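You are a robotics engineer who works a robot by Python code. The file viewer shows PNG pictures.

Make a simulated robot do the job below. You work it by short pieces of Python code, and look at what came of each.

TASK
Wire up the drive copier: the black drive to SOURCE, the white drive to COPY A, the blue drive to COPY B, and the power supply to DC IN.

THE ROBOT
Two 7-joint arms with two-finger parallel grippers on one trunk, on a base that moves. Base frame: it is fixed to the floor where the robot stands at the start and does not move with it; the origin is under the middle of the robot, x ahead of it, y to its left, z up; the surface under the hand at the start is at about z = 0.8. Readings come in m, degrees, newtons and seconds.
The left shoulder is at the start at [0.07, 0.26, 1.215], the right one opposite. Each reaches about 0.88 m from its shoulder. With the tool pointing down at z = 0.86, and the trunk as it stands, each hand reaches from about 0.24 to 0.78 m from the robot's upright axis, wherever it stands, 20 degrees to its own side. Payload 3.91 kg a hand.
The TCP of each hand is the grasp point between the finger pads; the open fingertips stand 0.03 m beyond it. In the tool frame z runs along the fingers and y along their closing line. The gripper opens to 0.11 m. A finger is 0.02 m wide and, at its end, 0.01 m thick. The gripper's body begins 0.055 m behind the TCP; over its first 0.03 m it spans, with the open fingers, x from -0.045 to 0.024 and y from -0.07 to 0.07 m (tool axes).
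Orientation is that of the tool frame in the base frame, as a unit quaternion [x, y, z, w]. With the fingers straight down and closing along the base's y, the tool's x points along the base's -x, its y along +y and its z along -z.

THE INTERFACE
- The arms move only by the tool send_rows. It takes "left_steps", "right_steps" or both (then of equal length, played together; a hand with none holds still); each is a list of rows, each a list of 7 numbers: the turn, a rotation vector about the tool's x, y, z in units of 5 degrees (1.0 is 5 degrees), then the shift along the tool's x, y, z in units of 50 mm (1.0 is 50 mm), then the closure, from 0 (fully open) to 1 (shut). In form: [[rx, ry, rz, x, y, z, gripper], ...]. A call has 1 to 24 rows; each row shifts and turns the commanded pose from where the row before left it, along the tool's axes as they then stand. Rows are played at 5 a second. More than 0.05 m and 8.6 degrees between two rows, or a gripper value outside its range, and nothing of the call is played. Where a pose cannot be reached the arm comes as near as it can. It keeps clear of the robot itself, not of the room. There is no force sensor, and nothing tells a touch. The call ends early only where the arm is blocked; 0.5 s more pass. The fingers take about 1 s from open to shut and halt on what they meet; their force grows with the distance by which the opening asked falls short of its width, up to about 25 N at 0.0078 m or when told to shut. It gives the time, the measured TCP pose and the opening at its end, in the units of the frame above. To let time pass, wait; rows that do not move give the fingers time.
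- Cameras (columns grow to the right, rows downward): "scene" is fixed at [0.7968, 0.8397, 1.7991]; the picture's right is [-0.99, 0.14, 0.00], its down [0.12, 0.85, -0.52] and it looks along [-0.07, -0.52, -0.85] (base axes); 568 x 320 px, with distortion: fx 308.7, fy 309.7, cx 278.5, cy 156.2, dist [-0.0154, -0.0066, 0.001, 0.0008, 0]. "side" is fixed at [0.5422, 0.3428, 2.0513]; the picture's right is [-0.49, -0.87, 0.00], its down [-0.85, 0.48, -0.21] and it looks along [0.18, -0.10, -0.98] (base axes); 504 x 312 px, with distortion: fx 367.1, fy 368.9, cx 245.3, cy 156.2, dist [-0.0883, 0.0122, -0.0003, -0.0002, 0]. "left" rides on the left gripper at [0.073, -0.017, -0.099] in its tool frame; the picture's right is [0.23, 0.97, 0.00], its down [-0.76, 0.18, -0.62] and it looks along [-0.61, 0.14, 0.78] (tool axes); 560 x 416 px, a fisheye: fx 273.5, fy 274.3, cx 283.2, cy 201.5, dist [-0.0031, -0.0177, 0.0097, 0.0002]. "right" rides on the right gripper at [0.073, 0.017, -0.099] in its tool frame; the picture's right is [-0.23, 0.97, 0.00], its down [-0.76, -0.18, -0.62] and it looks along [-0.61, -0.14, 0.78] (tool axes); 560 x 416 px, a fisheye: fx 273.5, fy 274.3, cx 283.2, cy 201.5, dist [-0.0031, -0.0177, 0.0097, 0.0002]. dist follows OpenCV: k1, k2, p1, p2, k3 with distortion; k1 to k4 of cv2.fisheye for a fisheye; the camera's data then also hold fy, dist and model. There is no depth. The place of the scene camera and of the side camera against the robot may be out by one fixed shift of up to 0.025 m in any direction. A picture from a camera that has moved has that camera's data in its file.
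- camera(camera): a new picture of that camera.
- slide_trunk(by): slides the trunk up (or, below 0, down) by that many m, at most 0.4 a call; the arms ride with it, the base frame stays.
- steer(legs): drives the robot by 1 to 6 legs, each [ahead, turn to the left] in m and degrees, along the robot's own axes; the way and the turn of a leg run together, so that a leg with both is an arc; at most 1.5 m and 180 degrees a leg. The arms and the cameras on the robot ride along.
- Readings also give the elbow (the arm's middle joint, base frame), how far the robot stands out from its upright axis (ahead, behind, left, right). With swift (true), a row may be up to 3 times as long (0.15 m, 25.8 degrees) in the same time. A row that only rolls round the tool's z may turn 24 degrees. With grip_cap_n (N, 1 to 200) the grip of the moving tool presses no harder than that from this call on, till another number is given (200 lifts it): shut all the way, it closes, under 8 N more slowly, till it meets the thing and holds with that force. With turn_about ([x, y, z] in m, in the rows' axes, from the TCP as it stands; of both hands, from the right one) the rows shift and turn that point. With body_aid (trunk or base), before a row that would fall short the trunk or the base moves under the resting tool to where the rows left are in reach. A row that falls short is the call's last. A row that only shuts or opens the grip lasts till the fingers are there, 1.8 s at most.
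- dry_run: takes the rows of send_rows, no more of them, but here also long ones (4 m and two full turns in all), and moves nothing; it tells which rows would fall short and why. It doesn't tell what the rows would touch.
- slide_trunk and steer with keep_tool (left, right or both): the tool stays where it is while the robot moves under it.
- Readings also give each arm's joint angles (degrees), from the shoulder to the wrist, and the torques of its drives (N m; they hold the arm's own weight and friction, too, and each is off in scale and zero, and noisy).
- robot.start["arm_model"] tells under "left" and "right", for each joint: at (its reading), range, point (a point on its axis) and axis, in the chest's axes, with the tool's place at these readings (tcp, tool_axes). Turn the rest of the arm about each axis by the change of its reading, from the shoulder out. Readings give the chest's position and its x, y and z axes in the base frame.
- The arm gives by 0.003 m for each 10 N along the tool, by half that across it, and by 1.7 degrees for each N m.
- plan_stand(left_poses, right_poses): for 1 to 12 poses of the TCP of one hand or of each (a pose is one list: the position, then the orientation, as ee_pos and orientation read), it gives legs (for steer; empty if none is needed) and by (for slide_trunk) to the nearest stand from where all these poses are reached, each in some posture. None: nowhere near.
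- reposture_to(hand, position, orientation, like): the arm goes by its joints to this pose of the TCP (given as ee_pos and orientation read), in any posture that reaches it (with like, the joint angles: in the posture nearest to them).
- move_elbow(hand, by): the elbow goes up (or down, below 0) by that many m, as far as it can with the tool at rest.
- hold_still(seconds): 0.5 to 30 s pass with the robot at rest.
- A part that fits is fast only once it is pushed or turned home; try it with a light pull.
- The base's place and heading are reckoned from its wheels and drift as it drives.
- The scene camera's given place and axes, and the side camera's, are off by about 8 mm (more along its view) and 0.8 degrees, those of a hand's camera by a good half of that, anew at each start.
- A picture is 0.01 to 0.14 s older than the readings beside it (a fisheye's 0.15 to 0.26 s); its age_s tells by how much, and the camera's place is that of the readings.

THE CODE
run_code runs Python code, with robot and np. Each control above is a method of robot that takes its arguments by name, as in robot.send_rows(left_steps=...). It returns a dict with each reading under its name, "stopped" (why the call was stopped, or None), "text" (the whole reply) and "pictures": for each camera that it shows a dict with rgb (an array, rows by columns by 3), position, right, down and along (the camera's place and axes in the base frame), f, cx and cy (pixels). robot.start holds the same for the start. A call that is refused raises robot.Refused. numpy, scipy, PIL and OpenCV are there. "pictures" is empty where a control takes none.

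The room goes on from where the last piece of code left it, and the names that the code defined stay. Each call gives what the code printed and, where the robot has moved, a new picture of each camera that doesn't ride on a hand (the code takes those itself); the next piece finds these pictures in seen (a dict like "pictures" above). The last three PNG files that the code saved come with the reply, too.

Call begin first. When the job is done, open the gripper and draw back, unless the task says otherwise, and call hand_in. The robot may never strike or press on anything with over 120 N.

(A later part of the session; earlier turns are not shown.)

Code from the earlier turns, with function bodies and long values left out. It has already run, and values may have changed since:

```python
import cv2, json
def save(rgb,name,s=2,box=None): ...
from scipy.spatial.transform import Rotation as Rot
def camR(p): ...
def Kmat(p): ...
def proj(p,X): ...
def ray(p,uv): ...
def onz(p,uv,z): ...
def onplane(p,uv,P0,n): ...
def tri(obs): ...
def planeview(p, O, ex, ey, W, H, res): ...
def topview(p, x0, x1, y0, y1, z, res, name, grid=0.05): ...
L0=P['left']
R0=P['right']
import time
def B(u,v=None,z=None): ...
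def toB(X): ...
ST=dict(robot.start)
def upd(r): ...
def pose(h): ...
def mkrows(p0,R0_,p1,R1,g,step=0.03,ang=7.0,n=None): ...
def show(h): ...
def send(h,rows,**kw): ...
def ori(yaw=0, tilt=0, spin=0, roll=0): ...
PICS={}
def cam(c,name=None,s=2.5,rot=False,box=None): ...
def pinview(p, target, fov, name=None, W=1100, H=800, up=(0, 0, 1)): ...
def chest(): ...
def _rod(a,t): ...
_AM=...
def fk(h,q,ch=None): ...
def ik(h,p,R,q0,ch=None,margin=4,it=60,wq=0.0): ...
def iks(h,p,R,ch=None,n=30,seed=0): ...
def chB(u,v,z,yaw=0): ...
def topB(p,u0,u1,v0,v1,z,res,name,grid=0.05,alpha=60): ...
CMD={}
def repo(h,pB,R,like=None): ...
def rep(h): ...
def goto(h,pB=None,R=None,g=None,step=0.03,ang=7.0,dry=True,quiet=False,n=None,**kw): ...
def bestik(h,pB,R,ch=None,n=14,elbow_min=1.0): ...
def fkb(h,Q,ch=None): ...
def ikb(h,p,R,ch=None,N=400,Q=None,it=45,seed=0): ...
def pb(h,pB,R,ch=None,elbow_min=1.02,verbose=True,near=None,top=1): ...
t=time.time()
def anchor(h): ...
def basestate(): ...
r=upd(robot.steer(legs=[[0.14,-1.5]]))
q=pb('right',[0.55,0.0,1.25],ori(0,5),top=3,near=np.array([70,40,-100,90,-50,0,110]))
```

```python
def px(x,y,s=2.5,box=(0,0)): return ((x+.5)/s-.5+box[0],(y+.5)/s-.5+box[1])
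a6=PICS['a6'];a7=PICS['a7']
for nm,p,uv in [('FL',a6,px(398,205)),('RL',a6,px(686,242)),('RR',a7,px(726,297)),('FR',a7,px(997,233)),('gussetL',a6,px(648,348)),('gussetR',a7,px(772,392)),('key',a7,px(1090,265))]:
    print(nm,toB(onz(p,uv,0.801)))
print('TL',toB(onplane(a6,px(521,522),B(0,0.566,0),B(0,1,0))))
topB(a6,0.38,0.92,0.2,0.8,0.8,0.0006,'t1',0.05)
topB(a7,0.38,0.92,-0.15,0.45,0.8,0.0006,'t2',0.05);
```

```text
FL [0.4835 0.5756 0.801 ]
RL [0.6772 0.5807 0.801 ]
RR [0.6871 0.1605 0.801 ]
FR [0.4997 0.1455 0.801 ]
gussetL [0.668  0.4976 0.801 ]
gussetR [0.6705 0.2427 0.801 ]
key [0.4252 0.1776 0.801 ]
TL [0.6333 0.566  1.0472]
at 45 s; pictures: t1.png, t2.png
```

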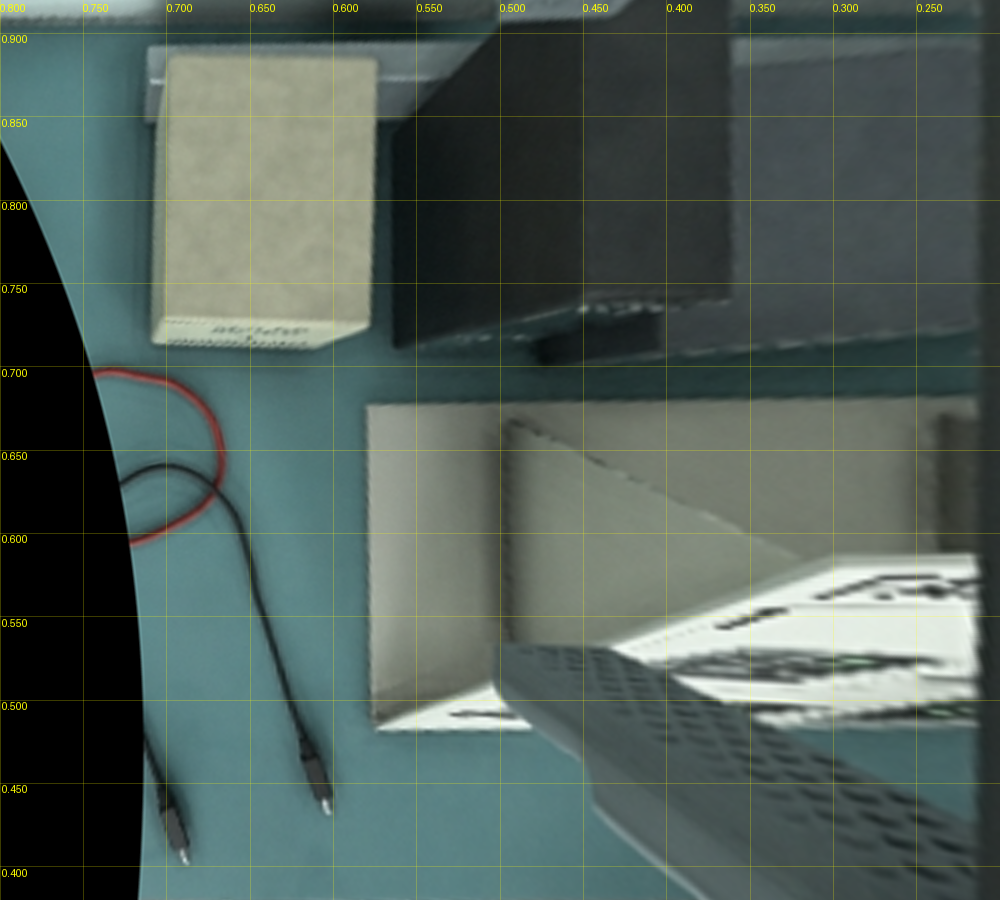

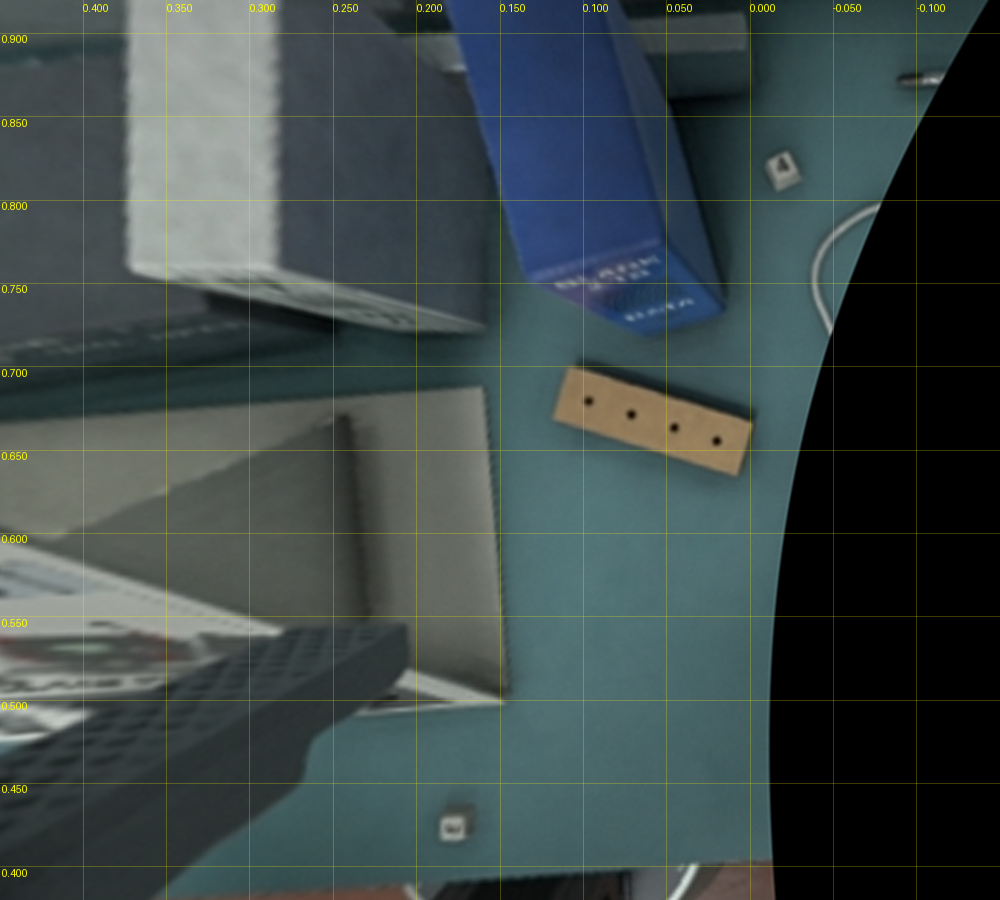

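```python
def wait(t=0.5): return upd(robot.hold_still(seconds=t))
wait(1.0)
b6=cam('left','b6',0);b7=cam('right','b7',0)
for a,b in((a6,b6),(a7,b7)):
    print(np.abs(a['rgb'].astype(float)-b['rgb']).mean(),a['age_s'],b['age_s'],a['position']-b['position'],a['along']-b['along'],a['right']-b['right'])
rep('left');rep('right')
topB(b6,0.38,0.92,0.2,0.8,0.8,0.0006,'t1',0.05)
topB(b7,0.38,0.92,-0.15,0.45,0.8,0.0006,'t2',0.05);
```

```text
4.674353250915751 0.238 0.239 [-0.0002  0.0002  0.0002] [-0.0014  0.0001  0.0001] [-0.0001 -0.0017 -0.0004]
9.473892513736264 0.233 0.238 [-0.0001  0.0014 -0.0016] [-0.0044  0.003   0.0005] [-0.0023 -0.0043  0.0027]
left at [0.6803 0.6602 1.1191] err mm [ 0.3  0.2 -0.9] deg [0.23 0.13 0.15] w 0.1102 q [107.6, 35.0, -124.2, 98.9, -60.1, 13.1, 62.9]
right at [0.679  0.0405 1.1204] err mm [-1.   0.5  0.4] deg [ 0.04 -0.33 -0.02] w 0.1099 q [108.0, 42.1, -124.5, 97.1, -62.0, 13.3, 54.0]
at 46 s; pictures: scene, side, t1.png, t2.png
```

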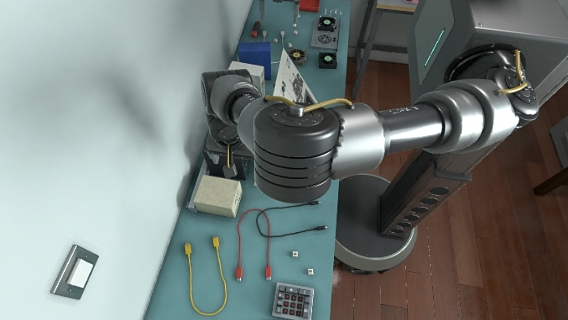

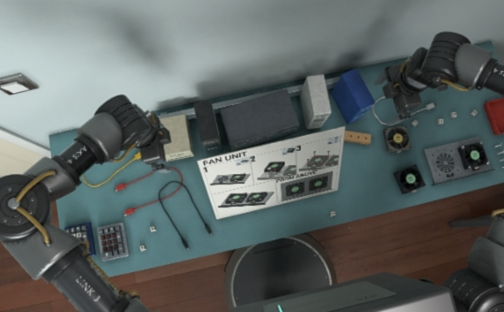

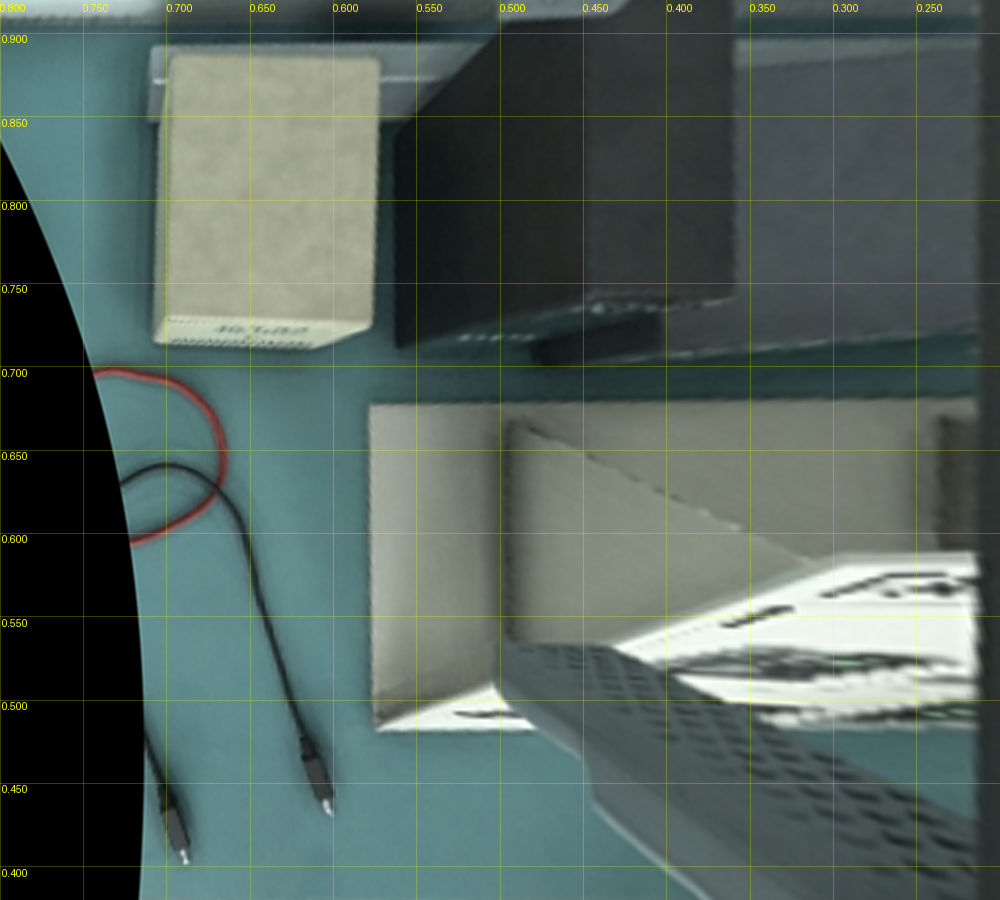

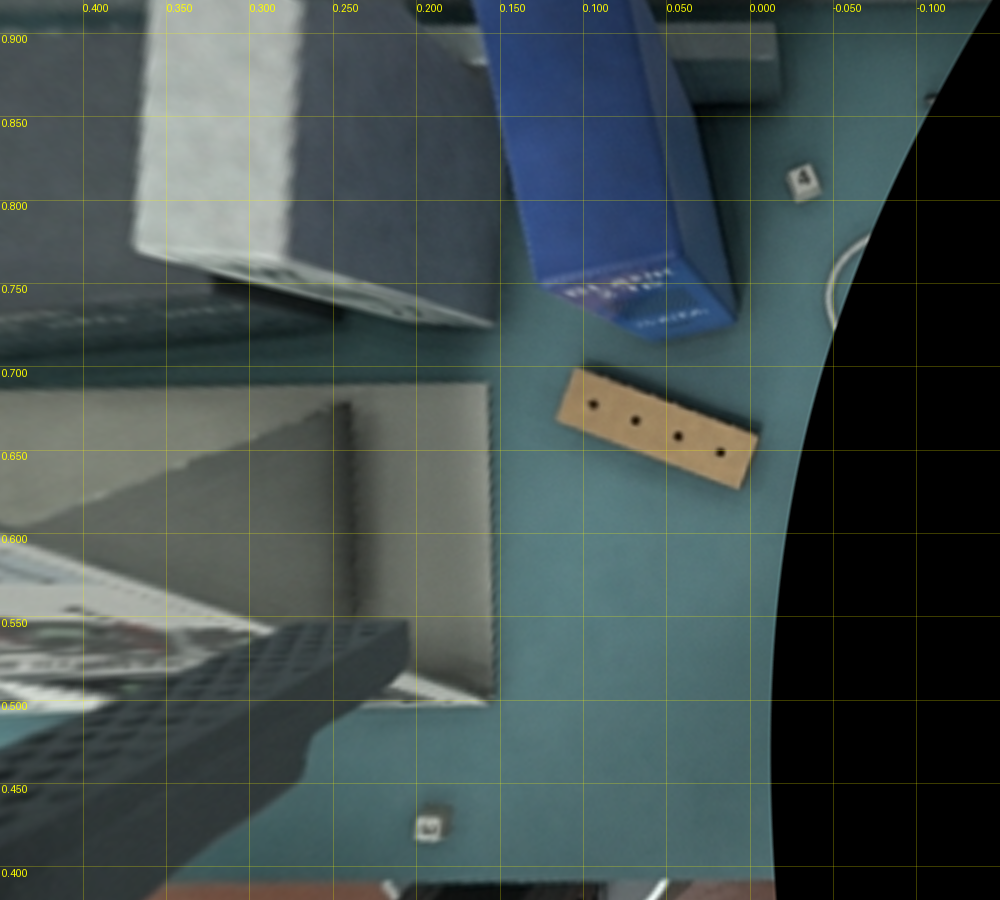

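```python
def cam(c,name=None,s=2.5,box=None,w=0.6):
    if w: wait(w)
    r=robot.camera(camera=c);p=r['pictures'][c];upd(r)
    if c in('left','right'):
        p['tcp'],p['Rt']=pose(c); p['w']=ST[c+'_width']; p['cmd']=CMD[c]; p['hand']=c; p['q']=ST[c+'_joint angles']
    if name:
        PICS[name]=p
        if s: save(p['rgb'],name+'.png',s,box)
    return p
Rn=ori(-90,45)
def tcp_for(tipB,R,d=0.03): return np.asarray(tipB,float)-toB(R[:,2])*d
goto('left',[0.58,0.72,1.10],Rn,g=1.0)
goto('left',tcp_for([0.565,0.60,0.94],Rn),Rn)
p=cam('left','n0',2.5)
n0r=cam('right','n0r',0)
print(ST['left_joint torques'],ST['left_width'])
```

```text
left at [0.5791 0.7211 1.0991] err mm [-0.9  1.1 -0.9] deg [-0.01 -0.17  0.04] w 0.0 q [94.6, 69.3, -119.8, 106.1, -36.6, 30.6, 41.8]
left at [0.564  0.6217 0.9608] err mm [-1.   0.5 -0.4] deg [ 0.05 -0.03  0.15] w 0.0 q [71.2, 54.1, -117.8, 101.3, -19.0, 15.3, 42.2]
[14.98, 4.1, 6.41, 1.56, 1.09, 0.53, 0.2] 0.0
at 51 s; pictures: scene, side, n0.png
```

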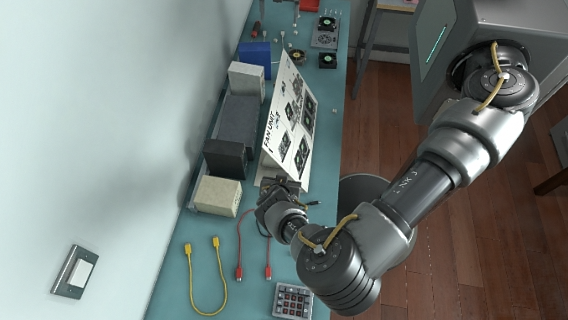

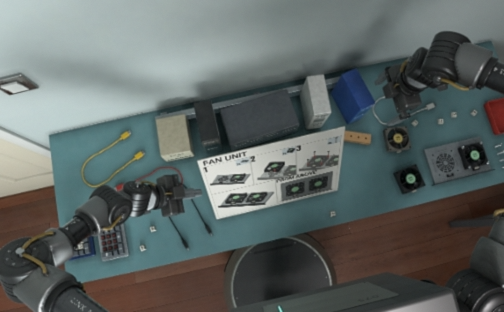

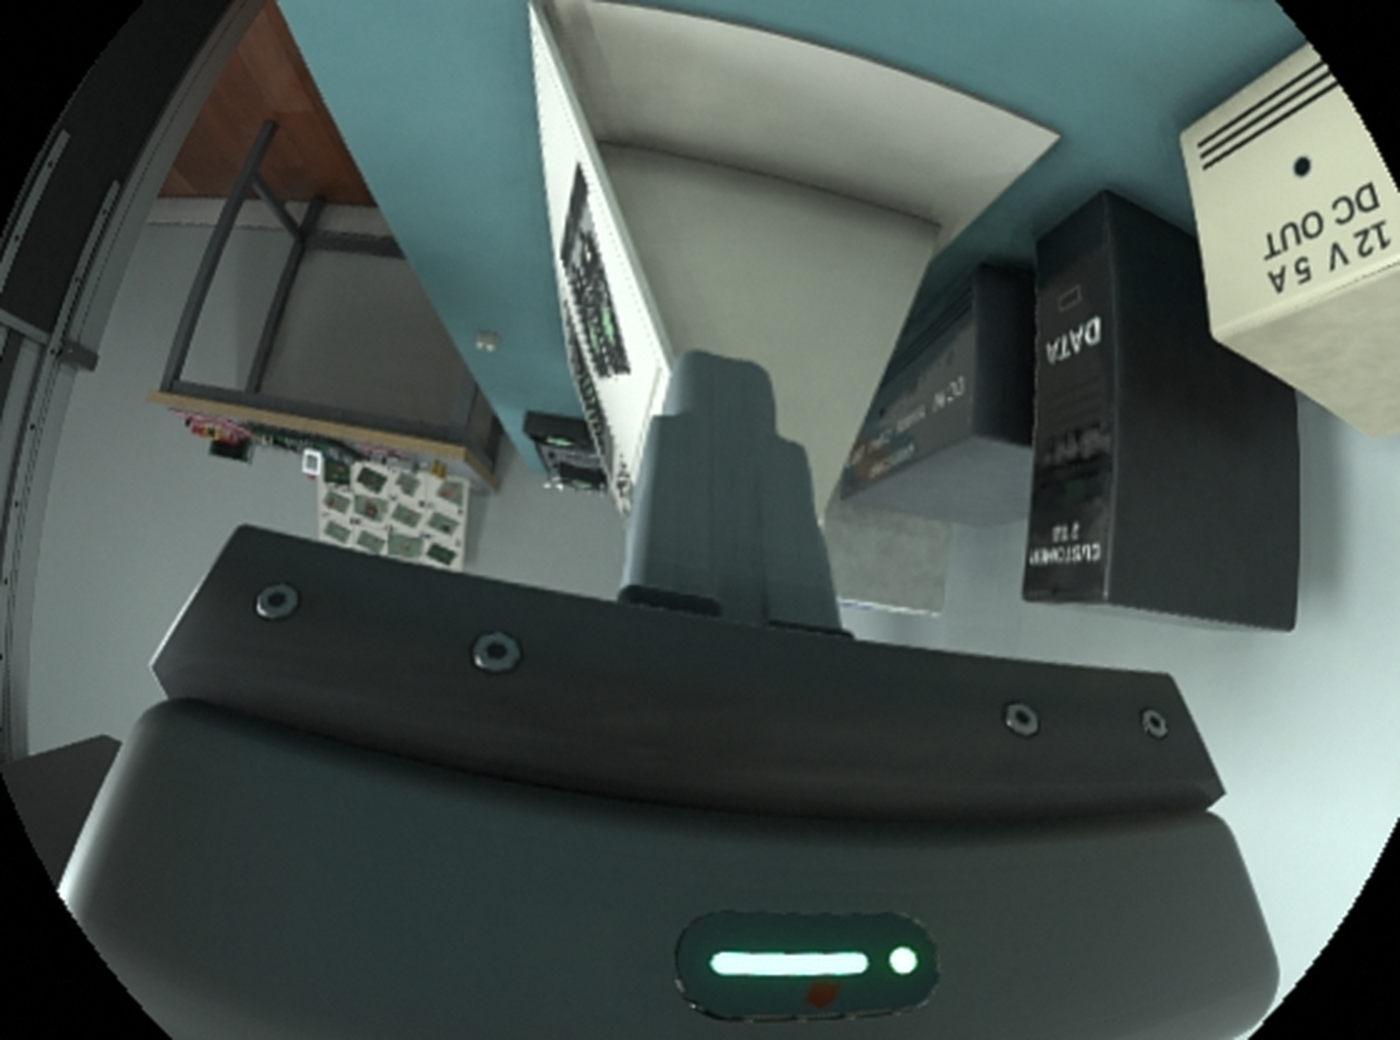

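```python
def gray(p): return cv2.cvtColor(p['rgb'],cv2.COLOR_RGB2GRAY).astype(np.float32)
def shift(pa,pb_,c,r=14):
    x,y=int(round(c[0])),int(round(c[1]))
    A=gray(pa)[y-r:y+r,x-r:x+r];Bm=gray(pb_)[y-r:y+r,x-r:x+r]
    W=np.eye(2,3,dtype=np.float32)
    try: cc,W=cv2.findTransformECC(A,Bm,W,cv2.MOTION_TRANSLATION,(3,50,1e-5),None,3)
    except Exception: return np.array([np.nan,np.nan])
    return W[:,2]
def wrench(h,dtau):
    p,R,pts,axs=fk(h,ST[h+'_joint angles'])
    J=np.cross(axs,p-pts)  # 7x3
    w=np.array([1/.4,1/.4,1/.3,1/.3,1/.06,1/.06,1/.06])
    F=np.linalg.lstsq(J*w[:,None],dtau*w,rcond=None)[0]
    return toB(F)
c=proj(n0r,B(0.69,0.157,0.801))[0];print(c)
goto('left',tcp_for([0.567,0.594,0.94],Rn),quiet=True);t0=np.array(ST['left_joint torques'])
for v in np.arange(0.592,0.571,-0.002):
    goto('left',tcp_for([0.567,v,0.94],Rn),quiet=True,dry=False)
    pr=cam('right',w=0.5)
    s=shift(n0r,pr,c);dt=np.array(ST['left_joint torques'])-t0;F=wrench('left',dt)
    print(round(v,3),s,np.round(dt,2),F.round(1),toB(pose('left')[0]-CMD['left'][0]).round(4))
    if np.linalg.norm(s)>0.8 or abs(F[1])>10: break
```

```text
[289.5351 117.4635]
0.592 [-0.0472  0.0073] [ 0.62  0.18 -0.11  0.51  0.08  0.03  0.01] [-0.   0.2  0.8] [-0.0006 -0.0004 -0.0002]
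0.59 [-0.0243  0.012 ] [0.46 0.24 0.12 0.39 0.13 0.02 0.05] [0.2 0.1 0.8] [-0.0004  0.0001  0.0003]
0.588 [-0.0702  0.0249] [ 0.34  0.14  0.36  0.22  0.12  0.03 -0.01] [0.2 0.1 0.8] [-0.0019  0.0005 -0.0002]
0.586 [-0.0591  0.0577] [ 0.15 -0.2  -0.06  0.17  0.16  0.01 -0.02] [ 0.3 -0.7 -0.1] [-0.0011 -0.0004 -0.0006]
0.584 [-0.0414  0.0279] [ 0.47  0.14  0.22  0.24  0.15  0.05 -0.03] [0.2 0.1 1. ] [ 0.0005  0.0006 -0.0003]
0.582 [-0.4181 -1.1006] [ 0.   -0.8   0.26  0.18  0.24  0.02  0.01] [ 0.6 -1.7 -0.7] [ 0.     -0.0001  0.0017]
at 58 s; pictures: scene, side
```

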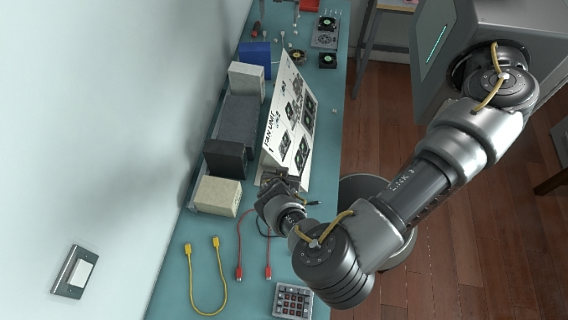

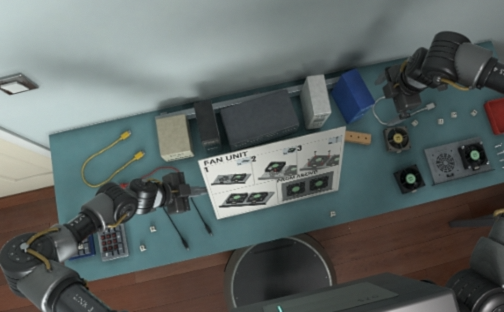

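```python
goto('left',tcp_for([0.567,0.63,0.96],Rn))
goto('left',[0.58,0.74,1.05],ori(-45,15),g=0.0)
goto('left',[0.62,0.88,0.90],ori(0,10))
p=cam('left','c1',2.5)
topB(p,0.5,0.9,0.7,1.05,0.805,0.0004,'c1t',0.05,30);
```

```text
left at [0.5661 0.6506 0.981 ] err mm [-0.9 -0.7 -0.2] deg [-0.03 -0.03 -0.02] w 0.0 q [73.7, 58.4, -116.8, 101.8, -22.5, 18.9, 40.6]
left at [0.5797 0.7419 1.0503] err mm [-0.3  1.9  0.3] deg [-0.16 -0.06  0.08] w 0.11 q [89.6, 63.6, -112.7, 118.9, -54.3, -12.7, 95.2]
left at [0.6175 0.8788 0.8994] err mm [-2.5 -1.2 -0.6] deg [-0.08  0.25 -0.03] w 0.11 q [68.8, 58.8, -111.1, 82.5, -40.6, -9.6, 112.3]
at 63 s; pictures: scene, side, c1.png, c1t.png
```

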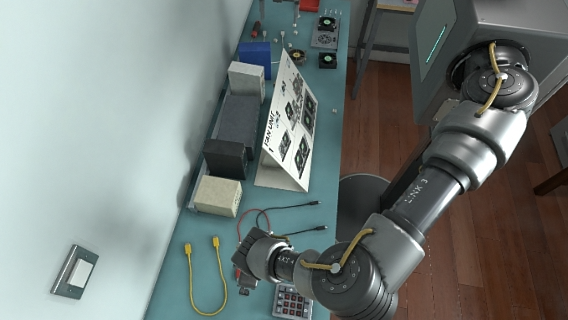

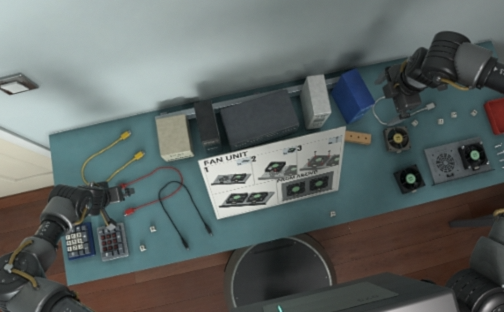

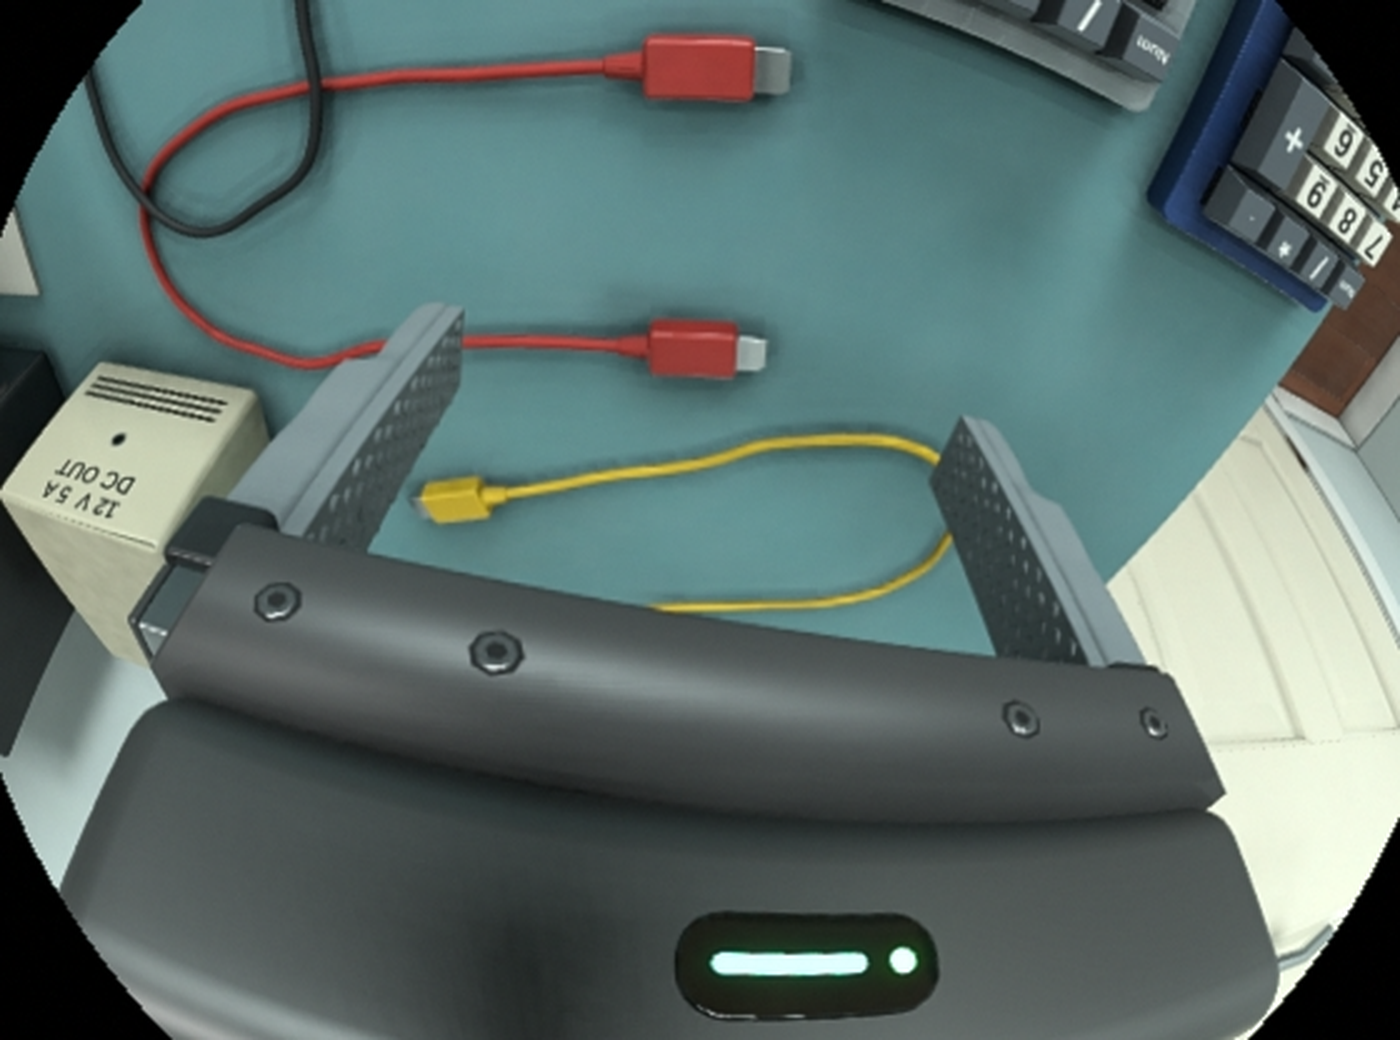

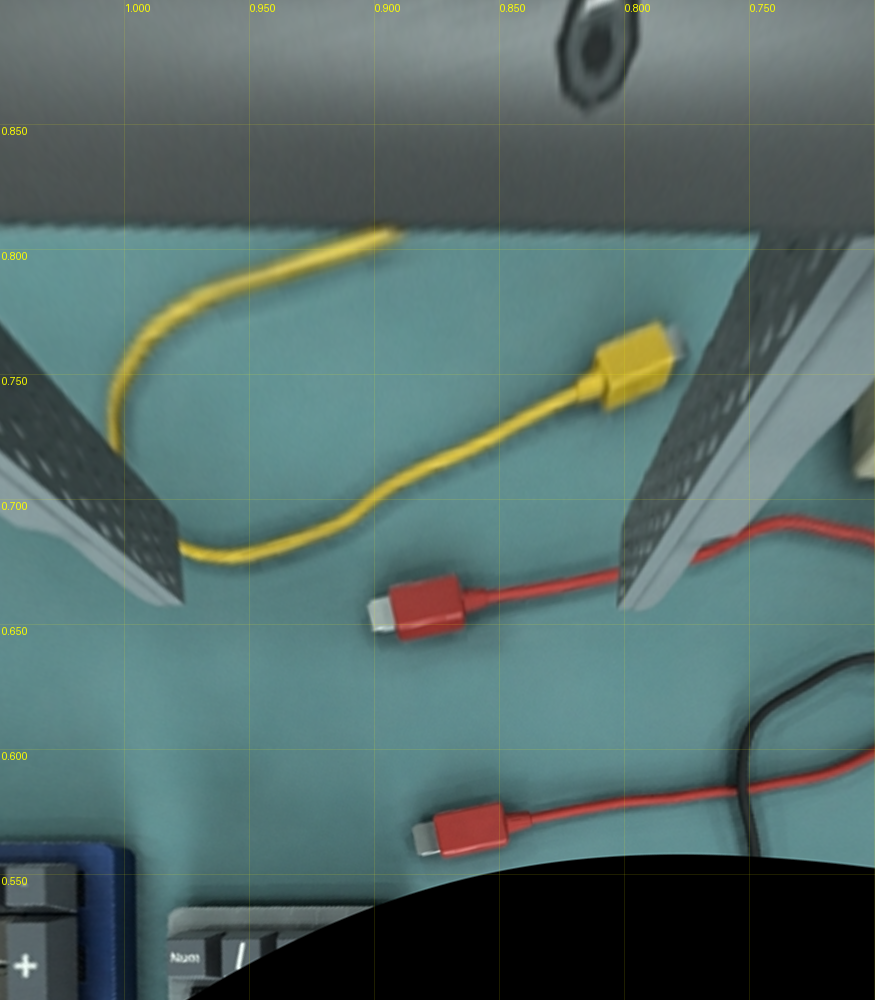

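```python
goto('left',[0.55,0.9,1.10],ori(30,15))
q=pb('left',[0.2,1.0,1.15],ori(140,45),top=3,near=np.array(ST['left_joint angles']))
goto('left',[0.35,1.0,1.15],ori(90,35))
goto('left',[0.15,1.0,1.15],ori(145,50))
p=cam('left','c2',0)
pinview(p,p['position']+p['along']-0.3*p['down'],115,'c2v',W=1400,H=900);
```

```text
left at [0.5494 0.9    1.0999] err mm [-0.6 -0.  -0.1] deg [-0.24 -0.16  0.24] w 0.11 q [87.0, 79.6, -96.9, 118.2, -75.6, -18.9, 157.2]
left [0.2  1.   1.15] 4 [-18. 114. -36. 139. -80. -17. -80.] [0.27 0.99 1.53]
left [0.2  1.   1.15] 6 [-53. 140. -44. 138. -31. -20. -84.] [0.44 0.9  1.55]
left [0.2  1.   1.15] 6 [139.  50. 141. 138. -50. -20. -82.] [0.38 0.94 1.56]
DRY: left hand would fall short: row 2, 3, 4, 5, 6, 7, 8, 9 (row 2: joint 5, 7 at its end (1 is at the shoulder); short by 0.004 m and 1.0 degrees; another posture of the arm reaches the last pose; with body_aid the robot looks for a place from which the rows are in reach)
Traceback (most recent call last):
  File "code21", line 4, in <module>
    goto('left',[0.35,1.0,1.15],ori(90,35))
    ~~~~^^^^^^^^^^^^^^^^^^^^^^^^^^^^^^^^^^^
  File "code11", line 21, in goto
    print('DRY:',t); raise RuntimeError('unreachable')
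                     ^^^^^^^^^^^^^^^^^^^^^^^^^^^^^^^^^
RuntimeError: unreachable
at 65 s; pictures: scene, side
```

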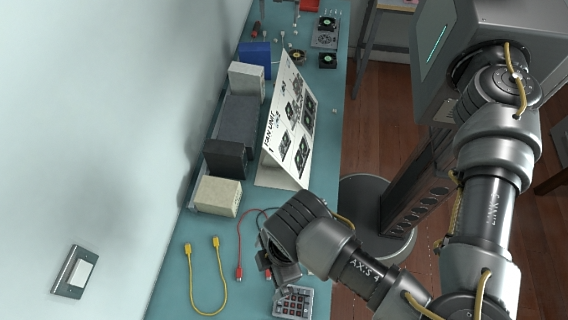

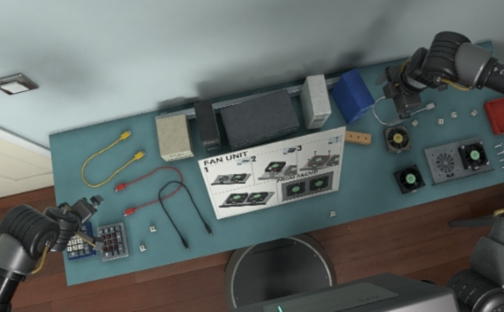

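```python
goto('left',[0.45,1.0,1.10],ori(-80,10))
goto('left',[0.30,1.05,1.10],ori(-170,35))
p=cam('left','c2',0)
pinview(p,p['position']+p['along']-0.3*p['down'],115,'c2v',W=1400,H=900);
```

```text
left at [0.4485 0.9996 1.0991] err mm [-1.5 -0.4 -0.9] deg [-0.57 -0.05  0.08] w 0.11 q [76.4, 94.7, -84.6, 98.9, -79.3, 9.9, 14.4]
left at [0.2995 1.051  1.101 ] err mm [-0.5  1.   1. ] deg [-0.36  0.27 -0.04] w 0.11 q [-33.5, 114.9, -24.3, 94.6, -64.9, 29.0, -78.0]
at 73 s; pictures: scene, side, c2v.png
```

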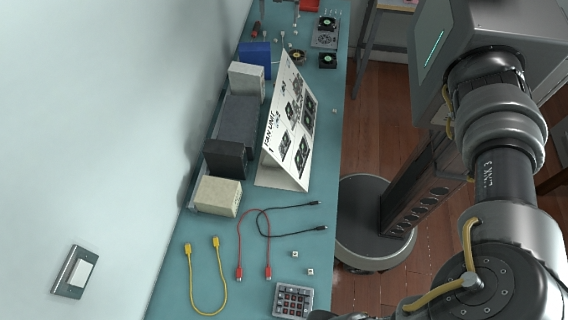

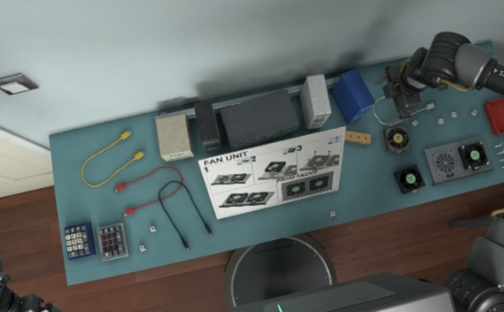

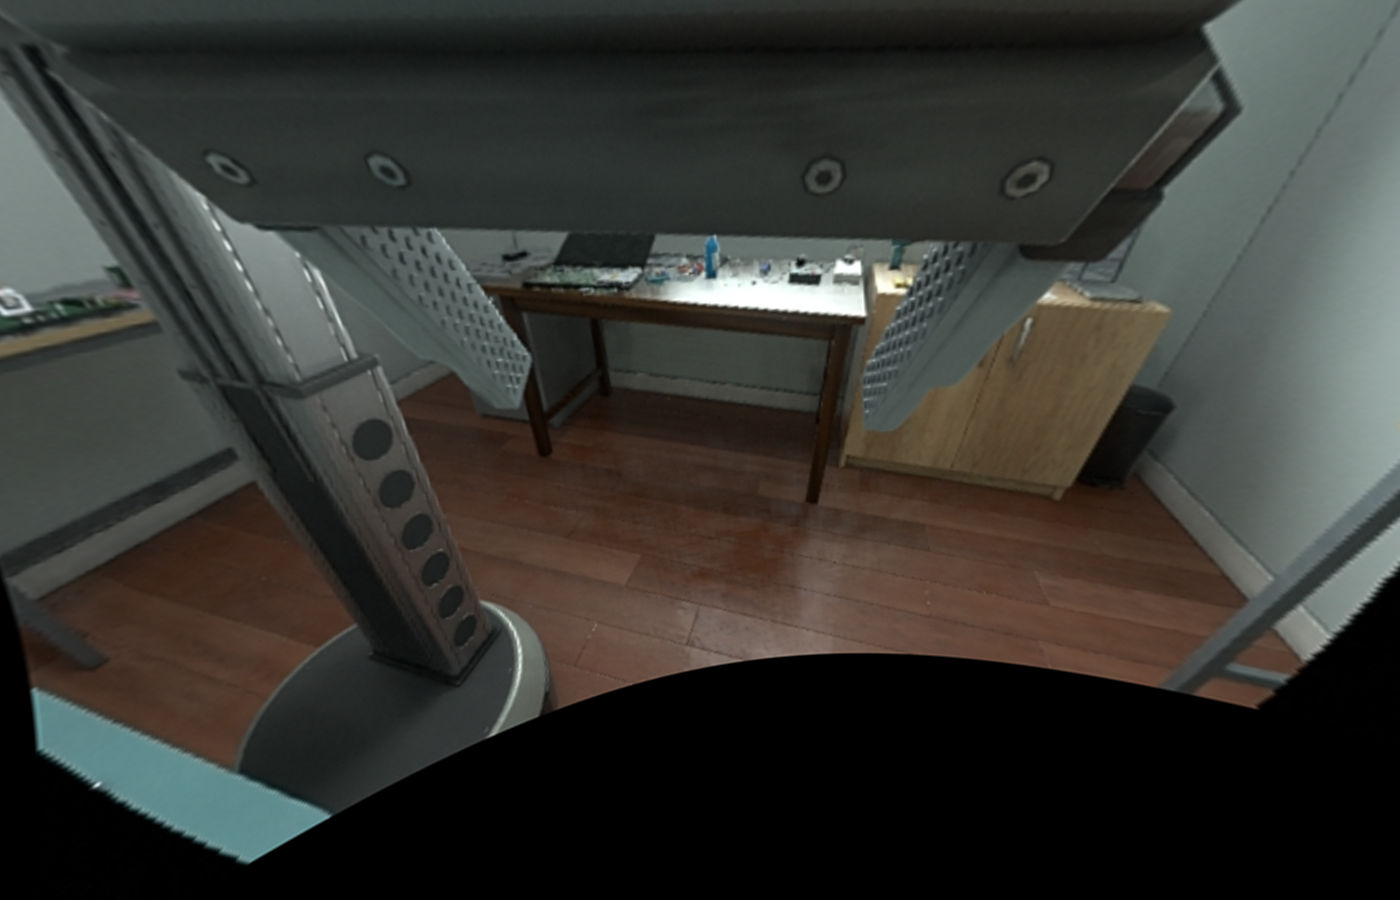

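```python
c2=PICS['c2']
goto('left',[0.10,1.05,1.38],ori(-170,40))
p=cam('left','c3',0)
v=pinview(p,B(-1.1,0.55,0.75),60,'c3v',W=1400,H=900);
v2=pinview(c2,B(-1.1,0.55,0.75),60,'c2v',W=1400,H=900);
```

```text
left at [0.1004 1.0522 1.3801] err mm [0.4 2.2 0.1] deg [-0.37 -0.02 -0.1 ] w 0.11 q [5.6, 146.7, -70.4, 104.5, -75.4, 38.2, -115.1]
at 76 s; pictures: scene, side, c3v.png, c2v.png
```

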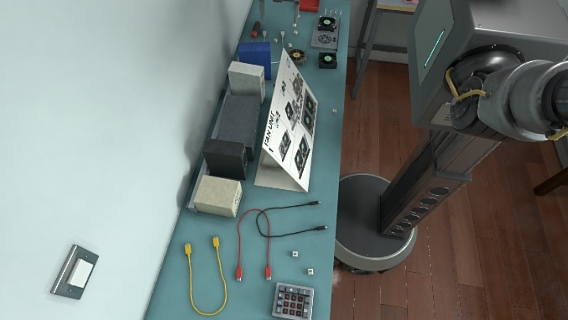

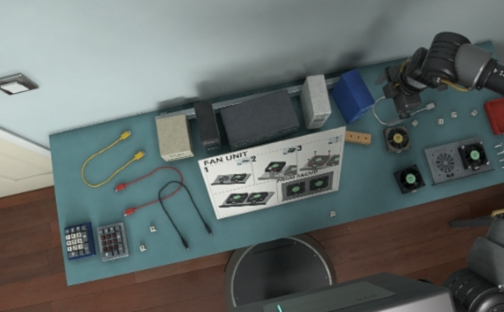

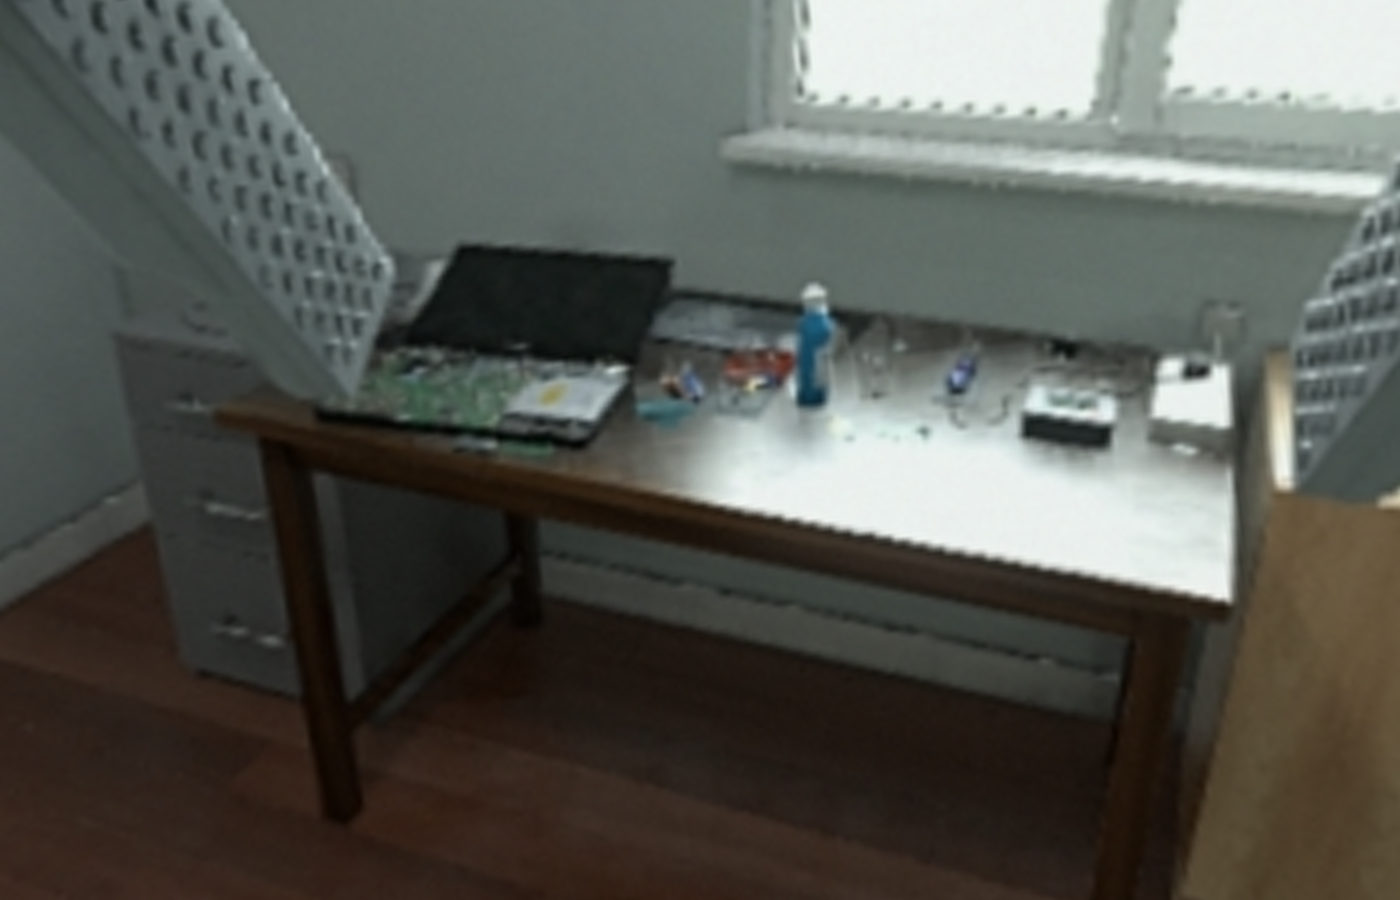

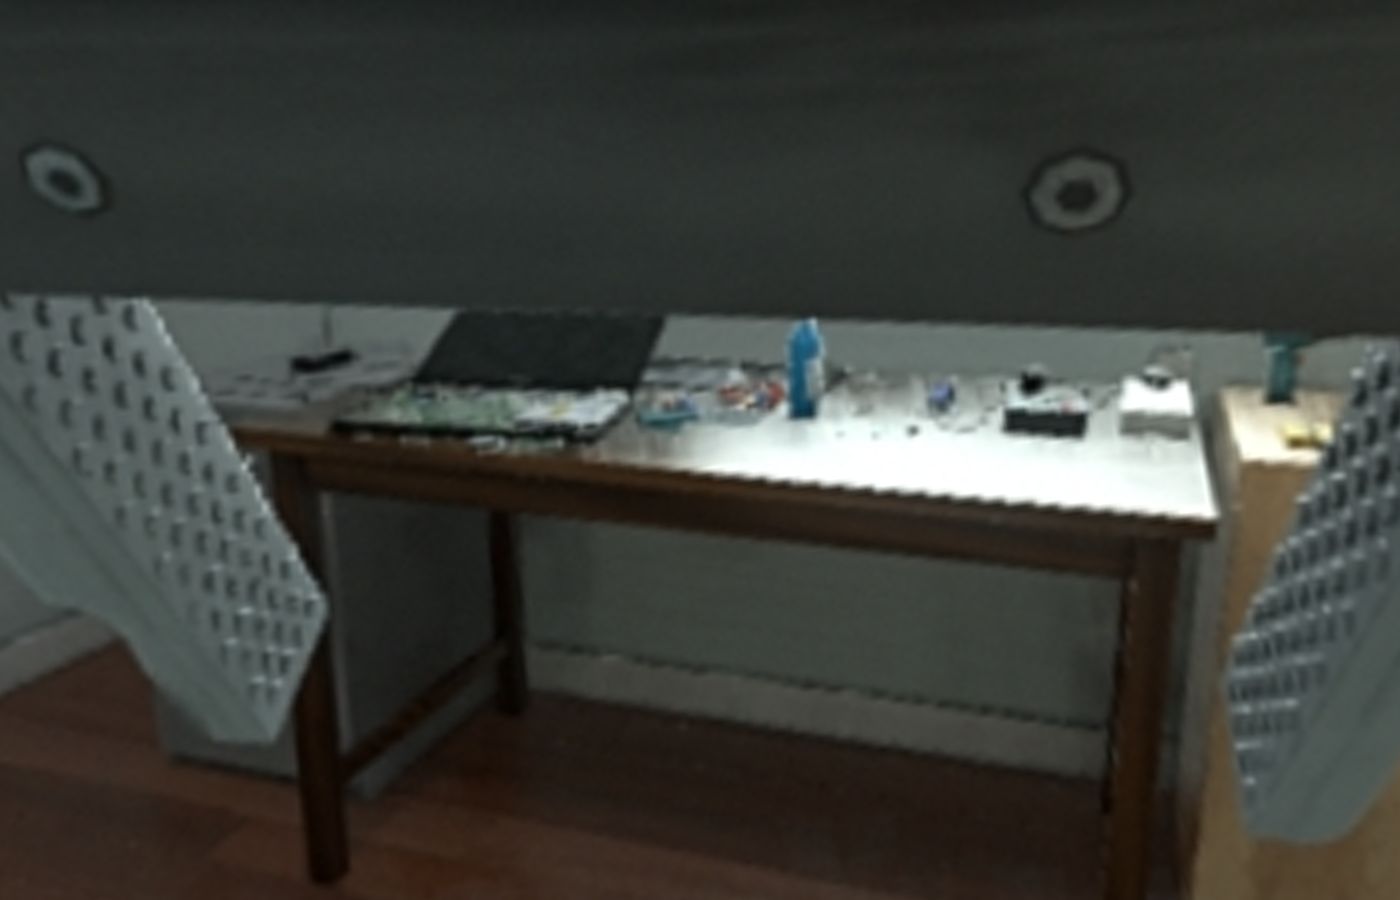

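```python
X,e=tri([(v,(1232,601)),(v2,(1216,520))]);print(toB(X),e)
X2,e=tri([(v,(812,405)),(v2,(803,416))]);print(toB(X2),e)
X3,e=tri([(v,(1112,443)),(v2,(1085,434))]);print(toB(X3),e)
topB(PICS['c3'],-1.7,-0.7,-0.2,1.3,X[2],0.0012,'bt',0.1);
```

```text
[-0.9519  1.1903  0.7583] [array([1.7, 0.3]), array([-1.6, -0.1])]
[-1.2336  0.6583  0.7784] [array([0.2, 0. ]), array([-0.2, -0. ])]
[-1.2693  1.0424  0.7736] [array([0.1, 0. ]), array([-0.1, -0. ])]
at 76 s; pictures: bt.png
```

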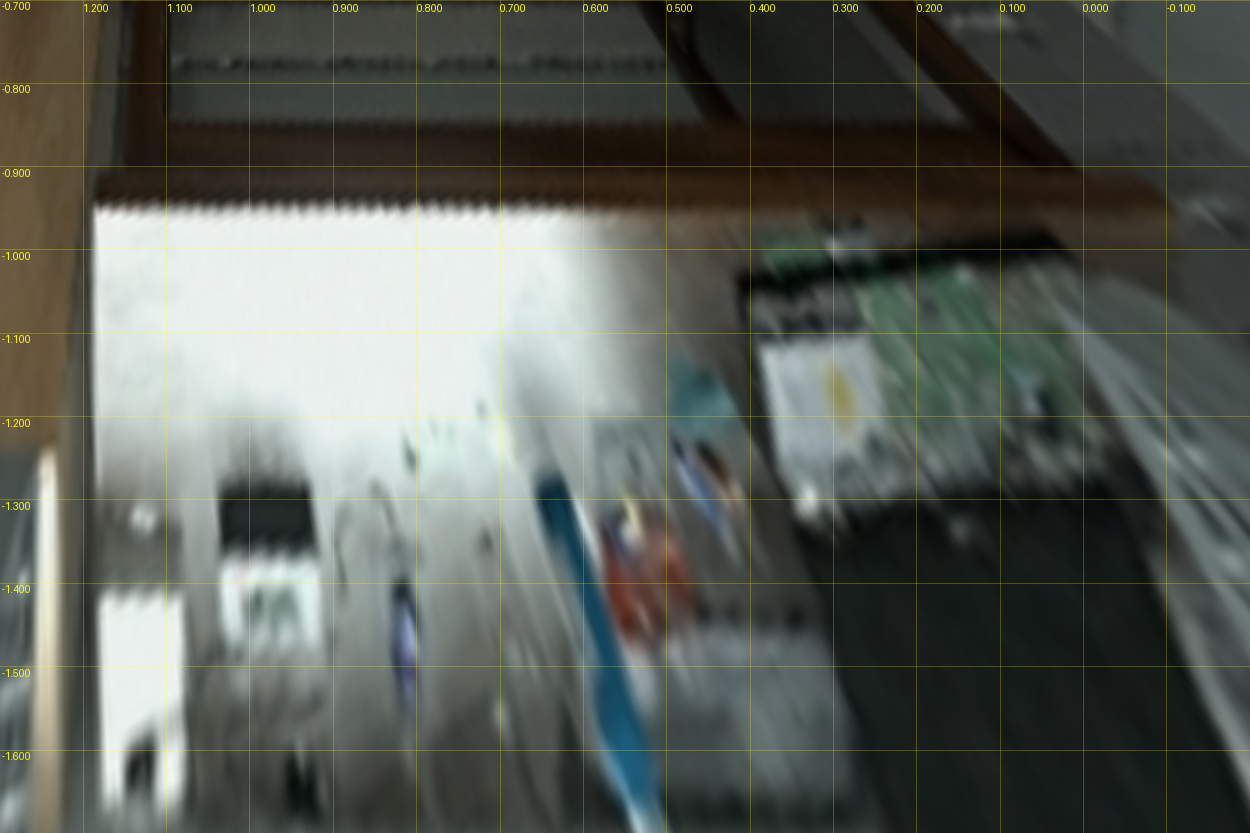

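```python
goto('left',[0.35,1.0,1.25],ori(-110,15))
q=pb('left',[0.55,0.75,1.22],ori(-20,5),near=np.array([110,50,-120,110,-60,10,120]))
repo('left',[0.55,0.75,1.22],ori(-20,5),q)
goto('right',[0.55,0.03,1.22],ori(30,5))
for cu,cv_,cz in[(0.17,0.68,1.4),(0.17,0.68,1.3),(0.2,0.72,1.35),(0.2,0.65,1.35)]:
    ch=chB(cu,cv_,cz);print(cu,cv_,cz)
    for sp in (90,-90):
        pb('right',[0.632,0.365,1.045],ori(0,-30,sp),ch)
        pb('right',[0.66,0.365,1.10],ori(0,-30,sp),ch)
```

```text
left at [0.3504 1.0001 1.2504] err mm [0.4 0.1 0.4] deg [0.21 0.27 0.26] w 0.11 q [21.8, 124.2, -42.6, 109.0, -68.7, 38.8, -16.5]
left [0.55 0.75 1.22] 13 [ 134.   57. -130.  131.  -70.   12.  139.] [0.39 0.94 1.54]
left at [0.5483 0.75   1.2195] err mm [-1.7 -0.  -0.5] deg [ 0.19 -0.08 -0.04] w 0.11 q [131.0, 57.6, -125.4, 131.2, -73.5, 12.1, 139.4]
right at [0.5504 0.0307 1.2191] err mm [ 0.4  0.7 -0.9] deg [-0.09 -0.12  0.05] w 0.1099 q [126.7, 56.1, -120.8, 132.6, -73.5, 11.2, 133.6]
0.17 0.68 1.4
right [0.632 0.365 1.045] 12 [  98.   26. -135.   85.  -68.   35. -128.] [0.59 0.27 1.42]
right [0.66  0.365 1.1  ] 11 [ 104.   24. -136.   80.  -72.   43. -133.] [0.59 0.29 1.46]
right [0.632 0.365 1.045] 12 [  96.   28. -131.   84.  -72.   34.   50.] [0.59 0.27 1.42]
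right [0.66  0.365 1.1  ] 11 [ 103.   24. -136.   80.  -73.   42.   47.] [0.59 0.29 1.46]
0.17 0.68 1.3
right [0.632 0.365 1.045] 12 [ 111.   28. -135.   92.  -72.   43. -127.] [0.57 0.26 1.4 ]
right [0.66  0.365 1.1  ] 7 [118. -12. 140.  88.  61.  57. -66.] [0.58 0.48 1.45]
right [0.632 0.365 1.045] 11 [ 110.   28. -135.   92.  -73.   42.   53.] [0.57 0.26 1.4 ]
right [0.66  0.365 1.1  ] 10 [116. -13. 136.  87.  66.  55. 117.] [0.58 0.48 1.45]
0.2 0.72 1.35
right [0.632 0.365 1.045] 12 [ 105.   35. -135.   95.  -72.   34. -129.] [0.59 0.26 1.41]
right [0.66  0.365 1.1  ] 10 [113. -10. 137.  94.  52.  50. -79.] [0.62 0.51 1.48]
right [0.632 0.365 1.045] 12 [ 105.   35. -135.   95.  -72.   34.   51.] [0.59 0.26 1.41]
right [0.66  0.365 1.1  ] 11 [111. -12. 132.  93.  59.  48. 104.] [0.63 0.52 1.46]
0.2 0.65 1.35
right [0.632 0.365 1.045] 16 [ 104.   29. -131.   98.  -68.   35. -117.] [0.61 0.23 1.41]
right [0.66  0.365 1.1  ] 12 [ 111.   26. -133.   94.  -72.   43. -122.] [0.61 0.25 1.45]
right [0.632 0.365 1.045] 16 [ 104.   29. -131.   98.  -68.   35.   63.] [0.61 0.23 1.41]
right [0.66  0.365 1.1  ] 13 [ 111.   25. -134.   94.  -70.   44.   58.] [0.61 0.25 1.46]
at 86 s; pictures: scene, side
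```

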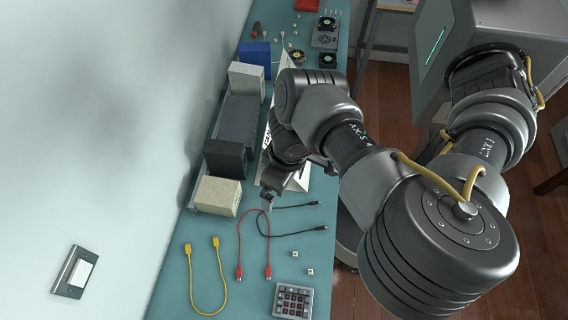

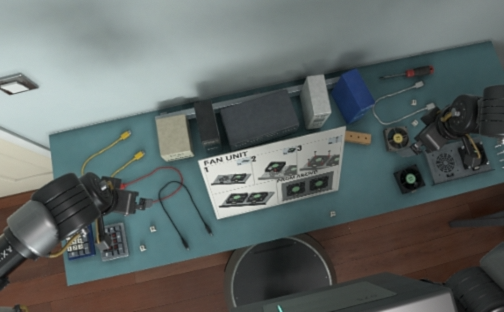

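```python
print('leg',toB(onz(L0,(930/2.5,275/2.5),0)), toB(onz(R0,(365/2.5,120/2.5),0)))
r=upd(robot.steer(legs=[[-0.1,0],[0,90],[0.26,0],[0,-90],[0.14,0]]));print(r['stopped']);basestate()
anchor('left');anchor('right')
goto('right',[0.62,0.365,1.20],ori(0,0))
p=cam('right','d1',2.5)
```

```text
leg [0.4299 1.0655 0.    ] [ 0.4188 -0.5726  0.    ]
None
base B [0.1787 0.6447] head 0.6000000000000014 chest [0.1862 0.6423 1.3992]
left at [0.5939 1.0168 1.2184] err mm [ 0.1  0.3 -0.3] deg [ 0.1  -0.23  0.12] w 0.11 q [129.5, 57.5, -125.4, 130.4, -73.1, 11.0, 138.7]
right at [0.5973 0.2969 1.2198] err mm [ 0.3 -0.  -0.2] deg [0. 0. 0.] w 0.1099 q [126.6, 56.1, -120.6, 132.4, -73.6, 11.4, 133.5]
right at [0.6213 0.3636 1.2007] err mm [ 1.3 -1.4  0.7] deg [-0.02  0.11 -0.2 ] w 0.1099 q [116.2, 42.3, -113.6, 126.3, -74.4, 12.4, 172.5]
at 101 s; pictures: scene, side, d1.png
```

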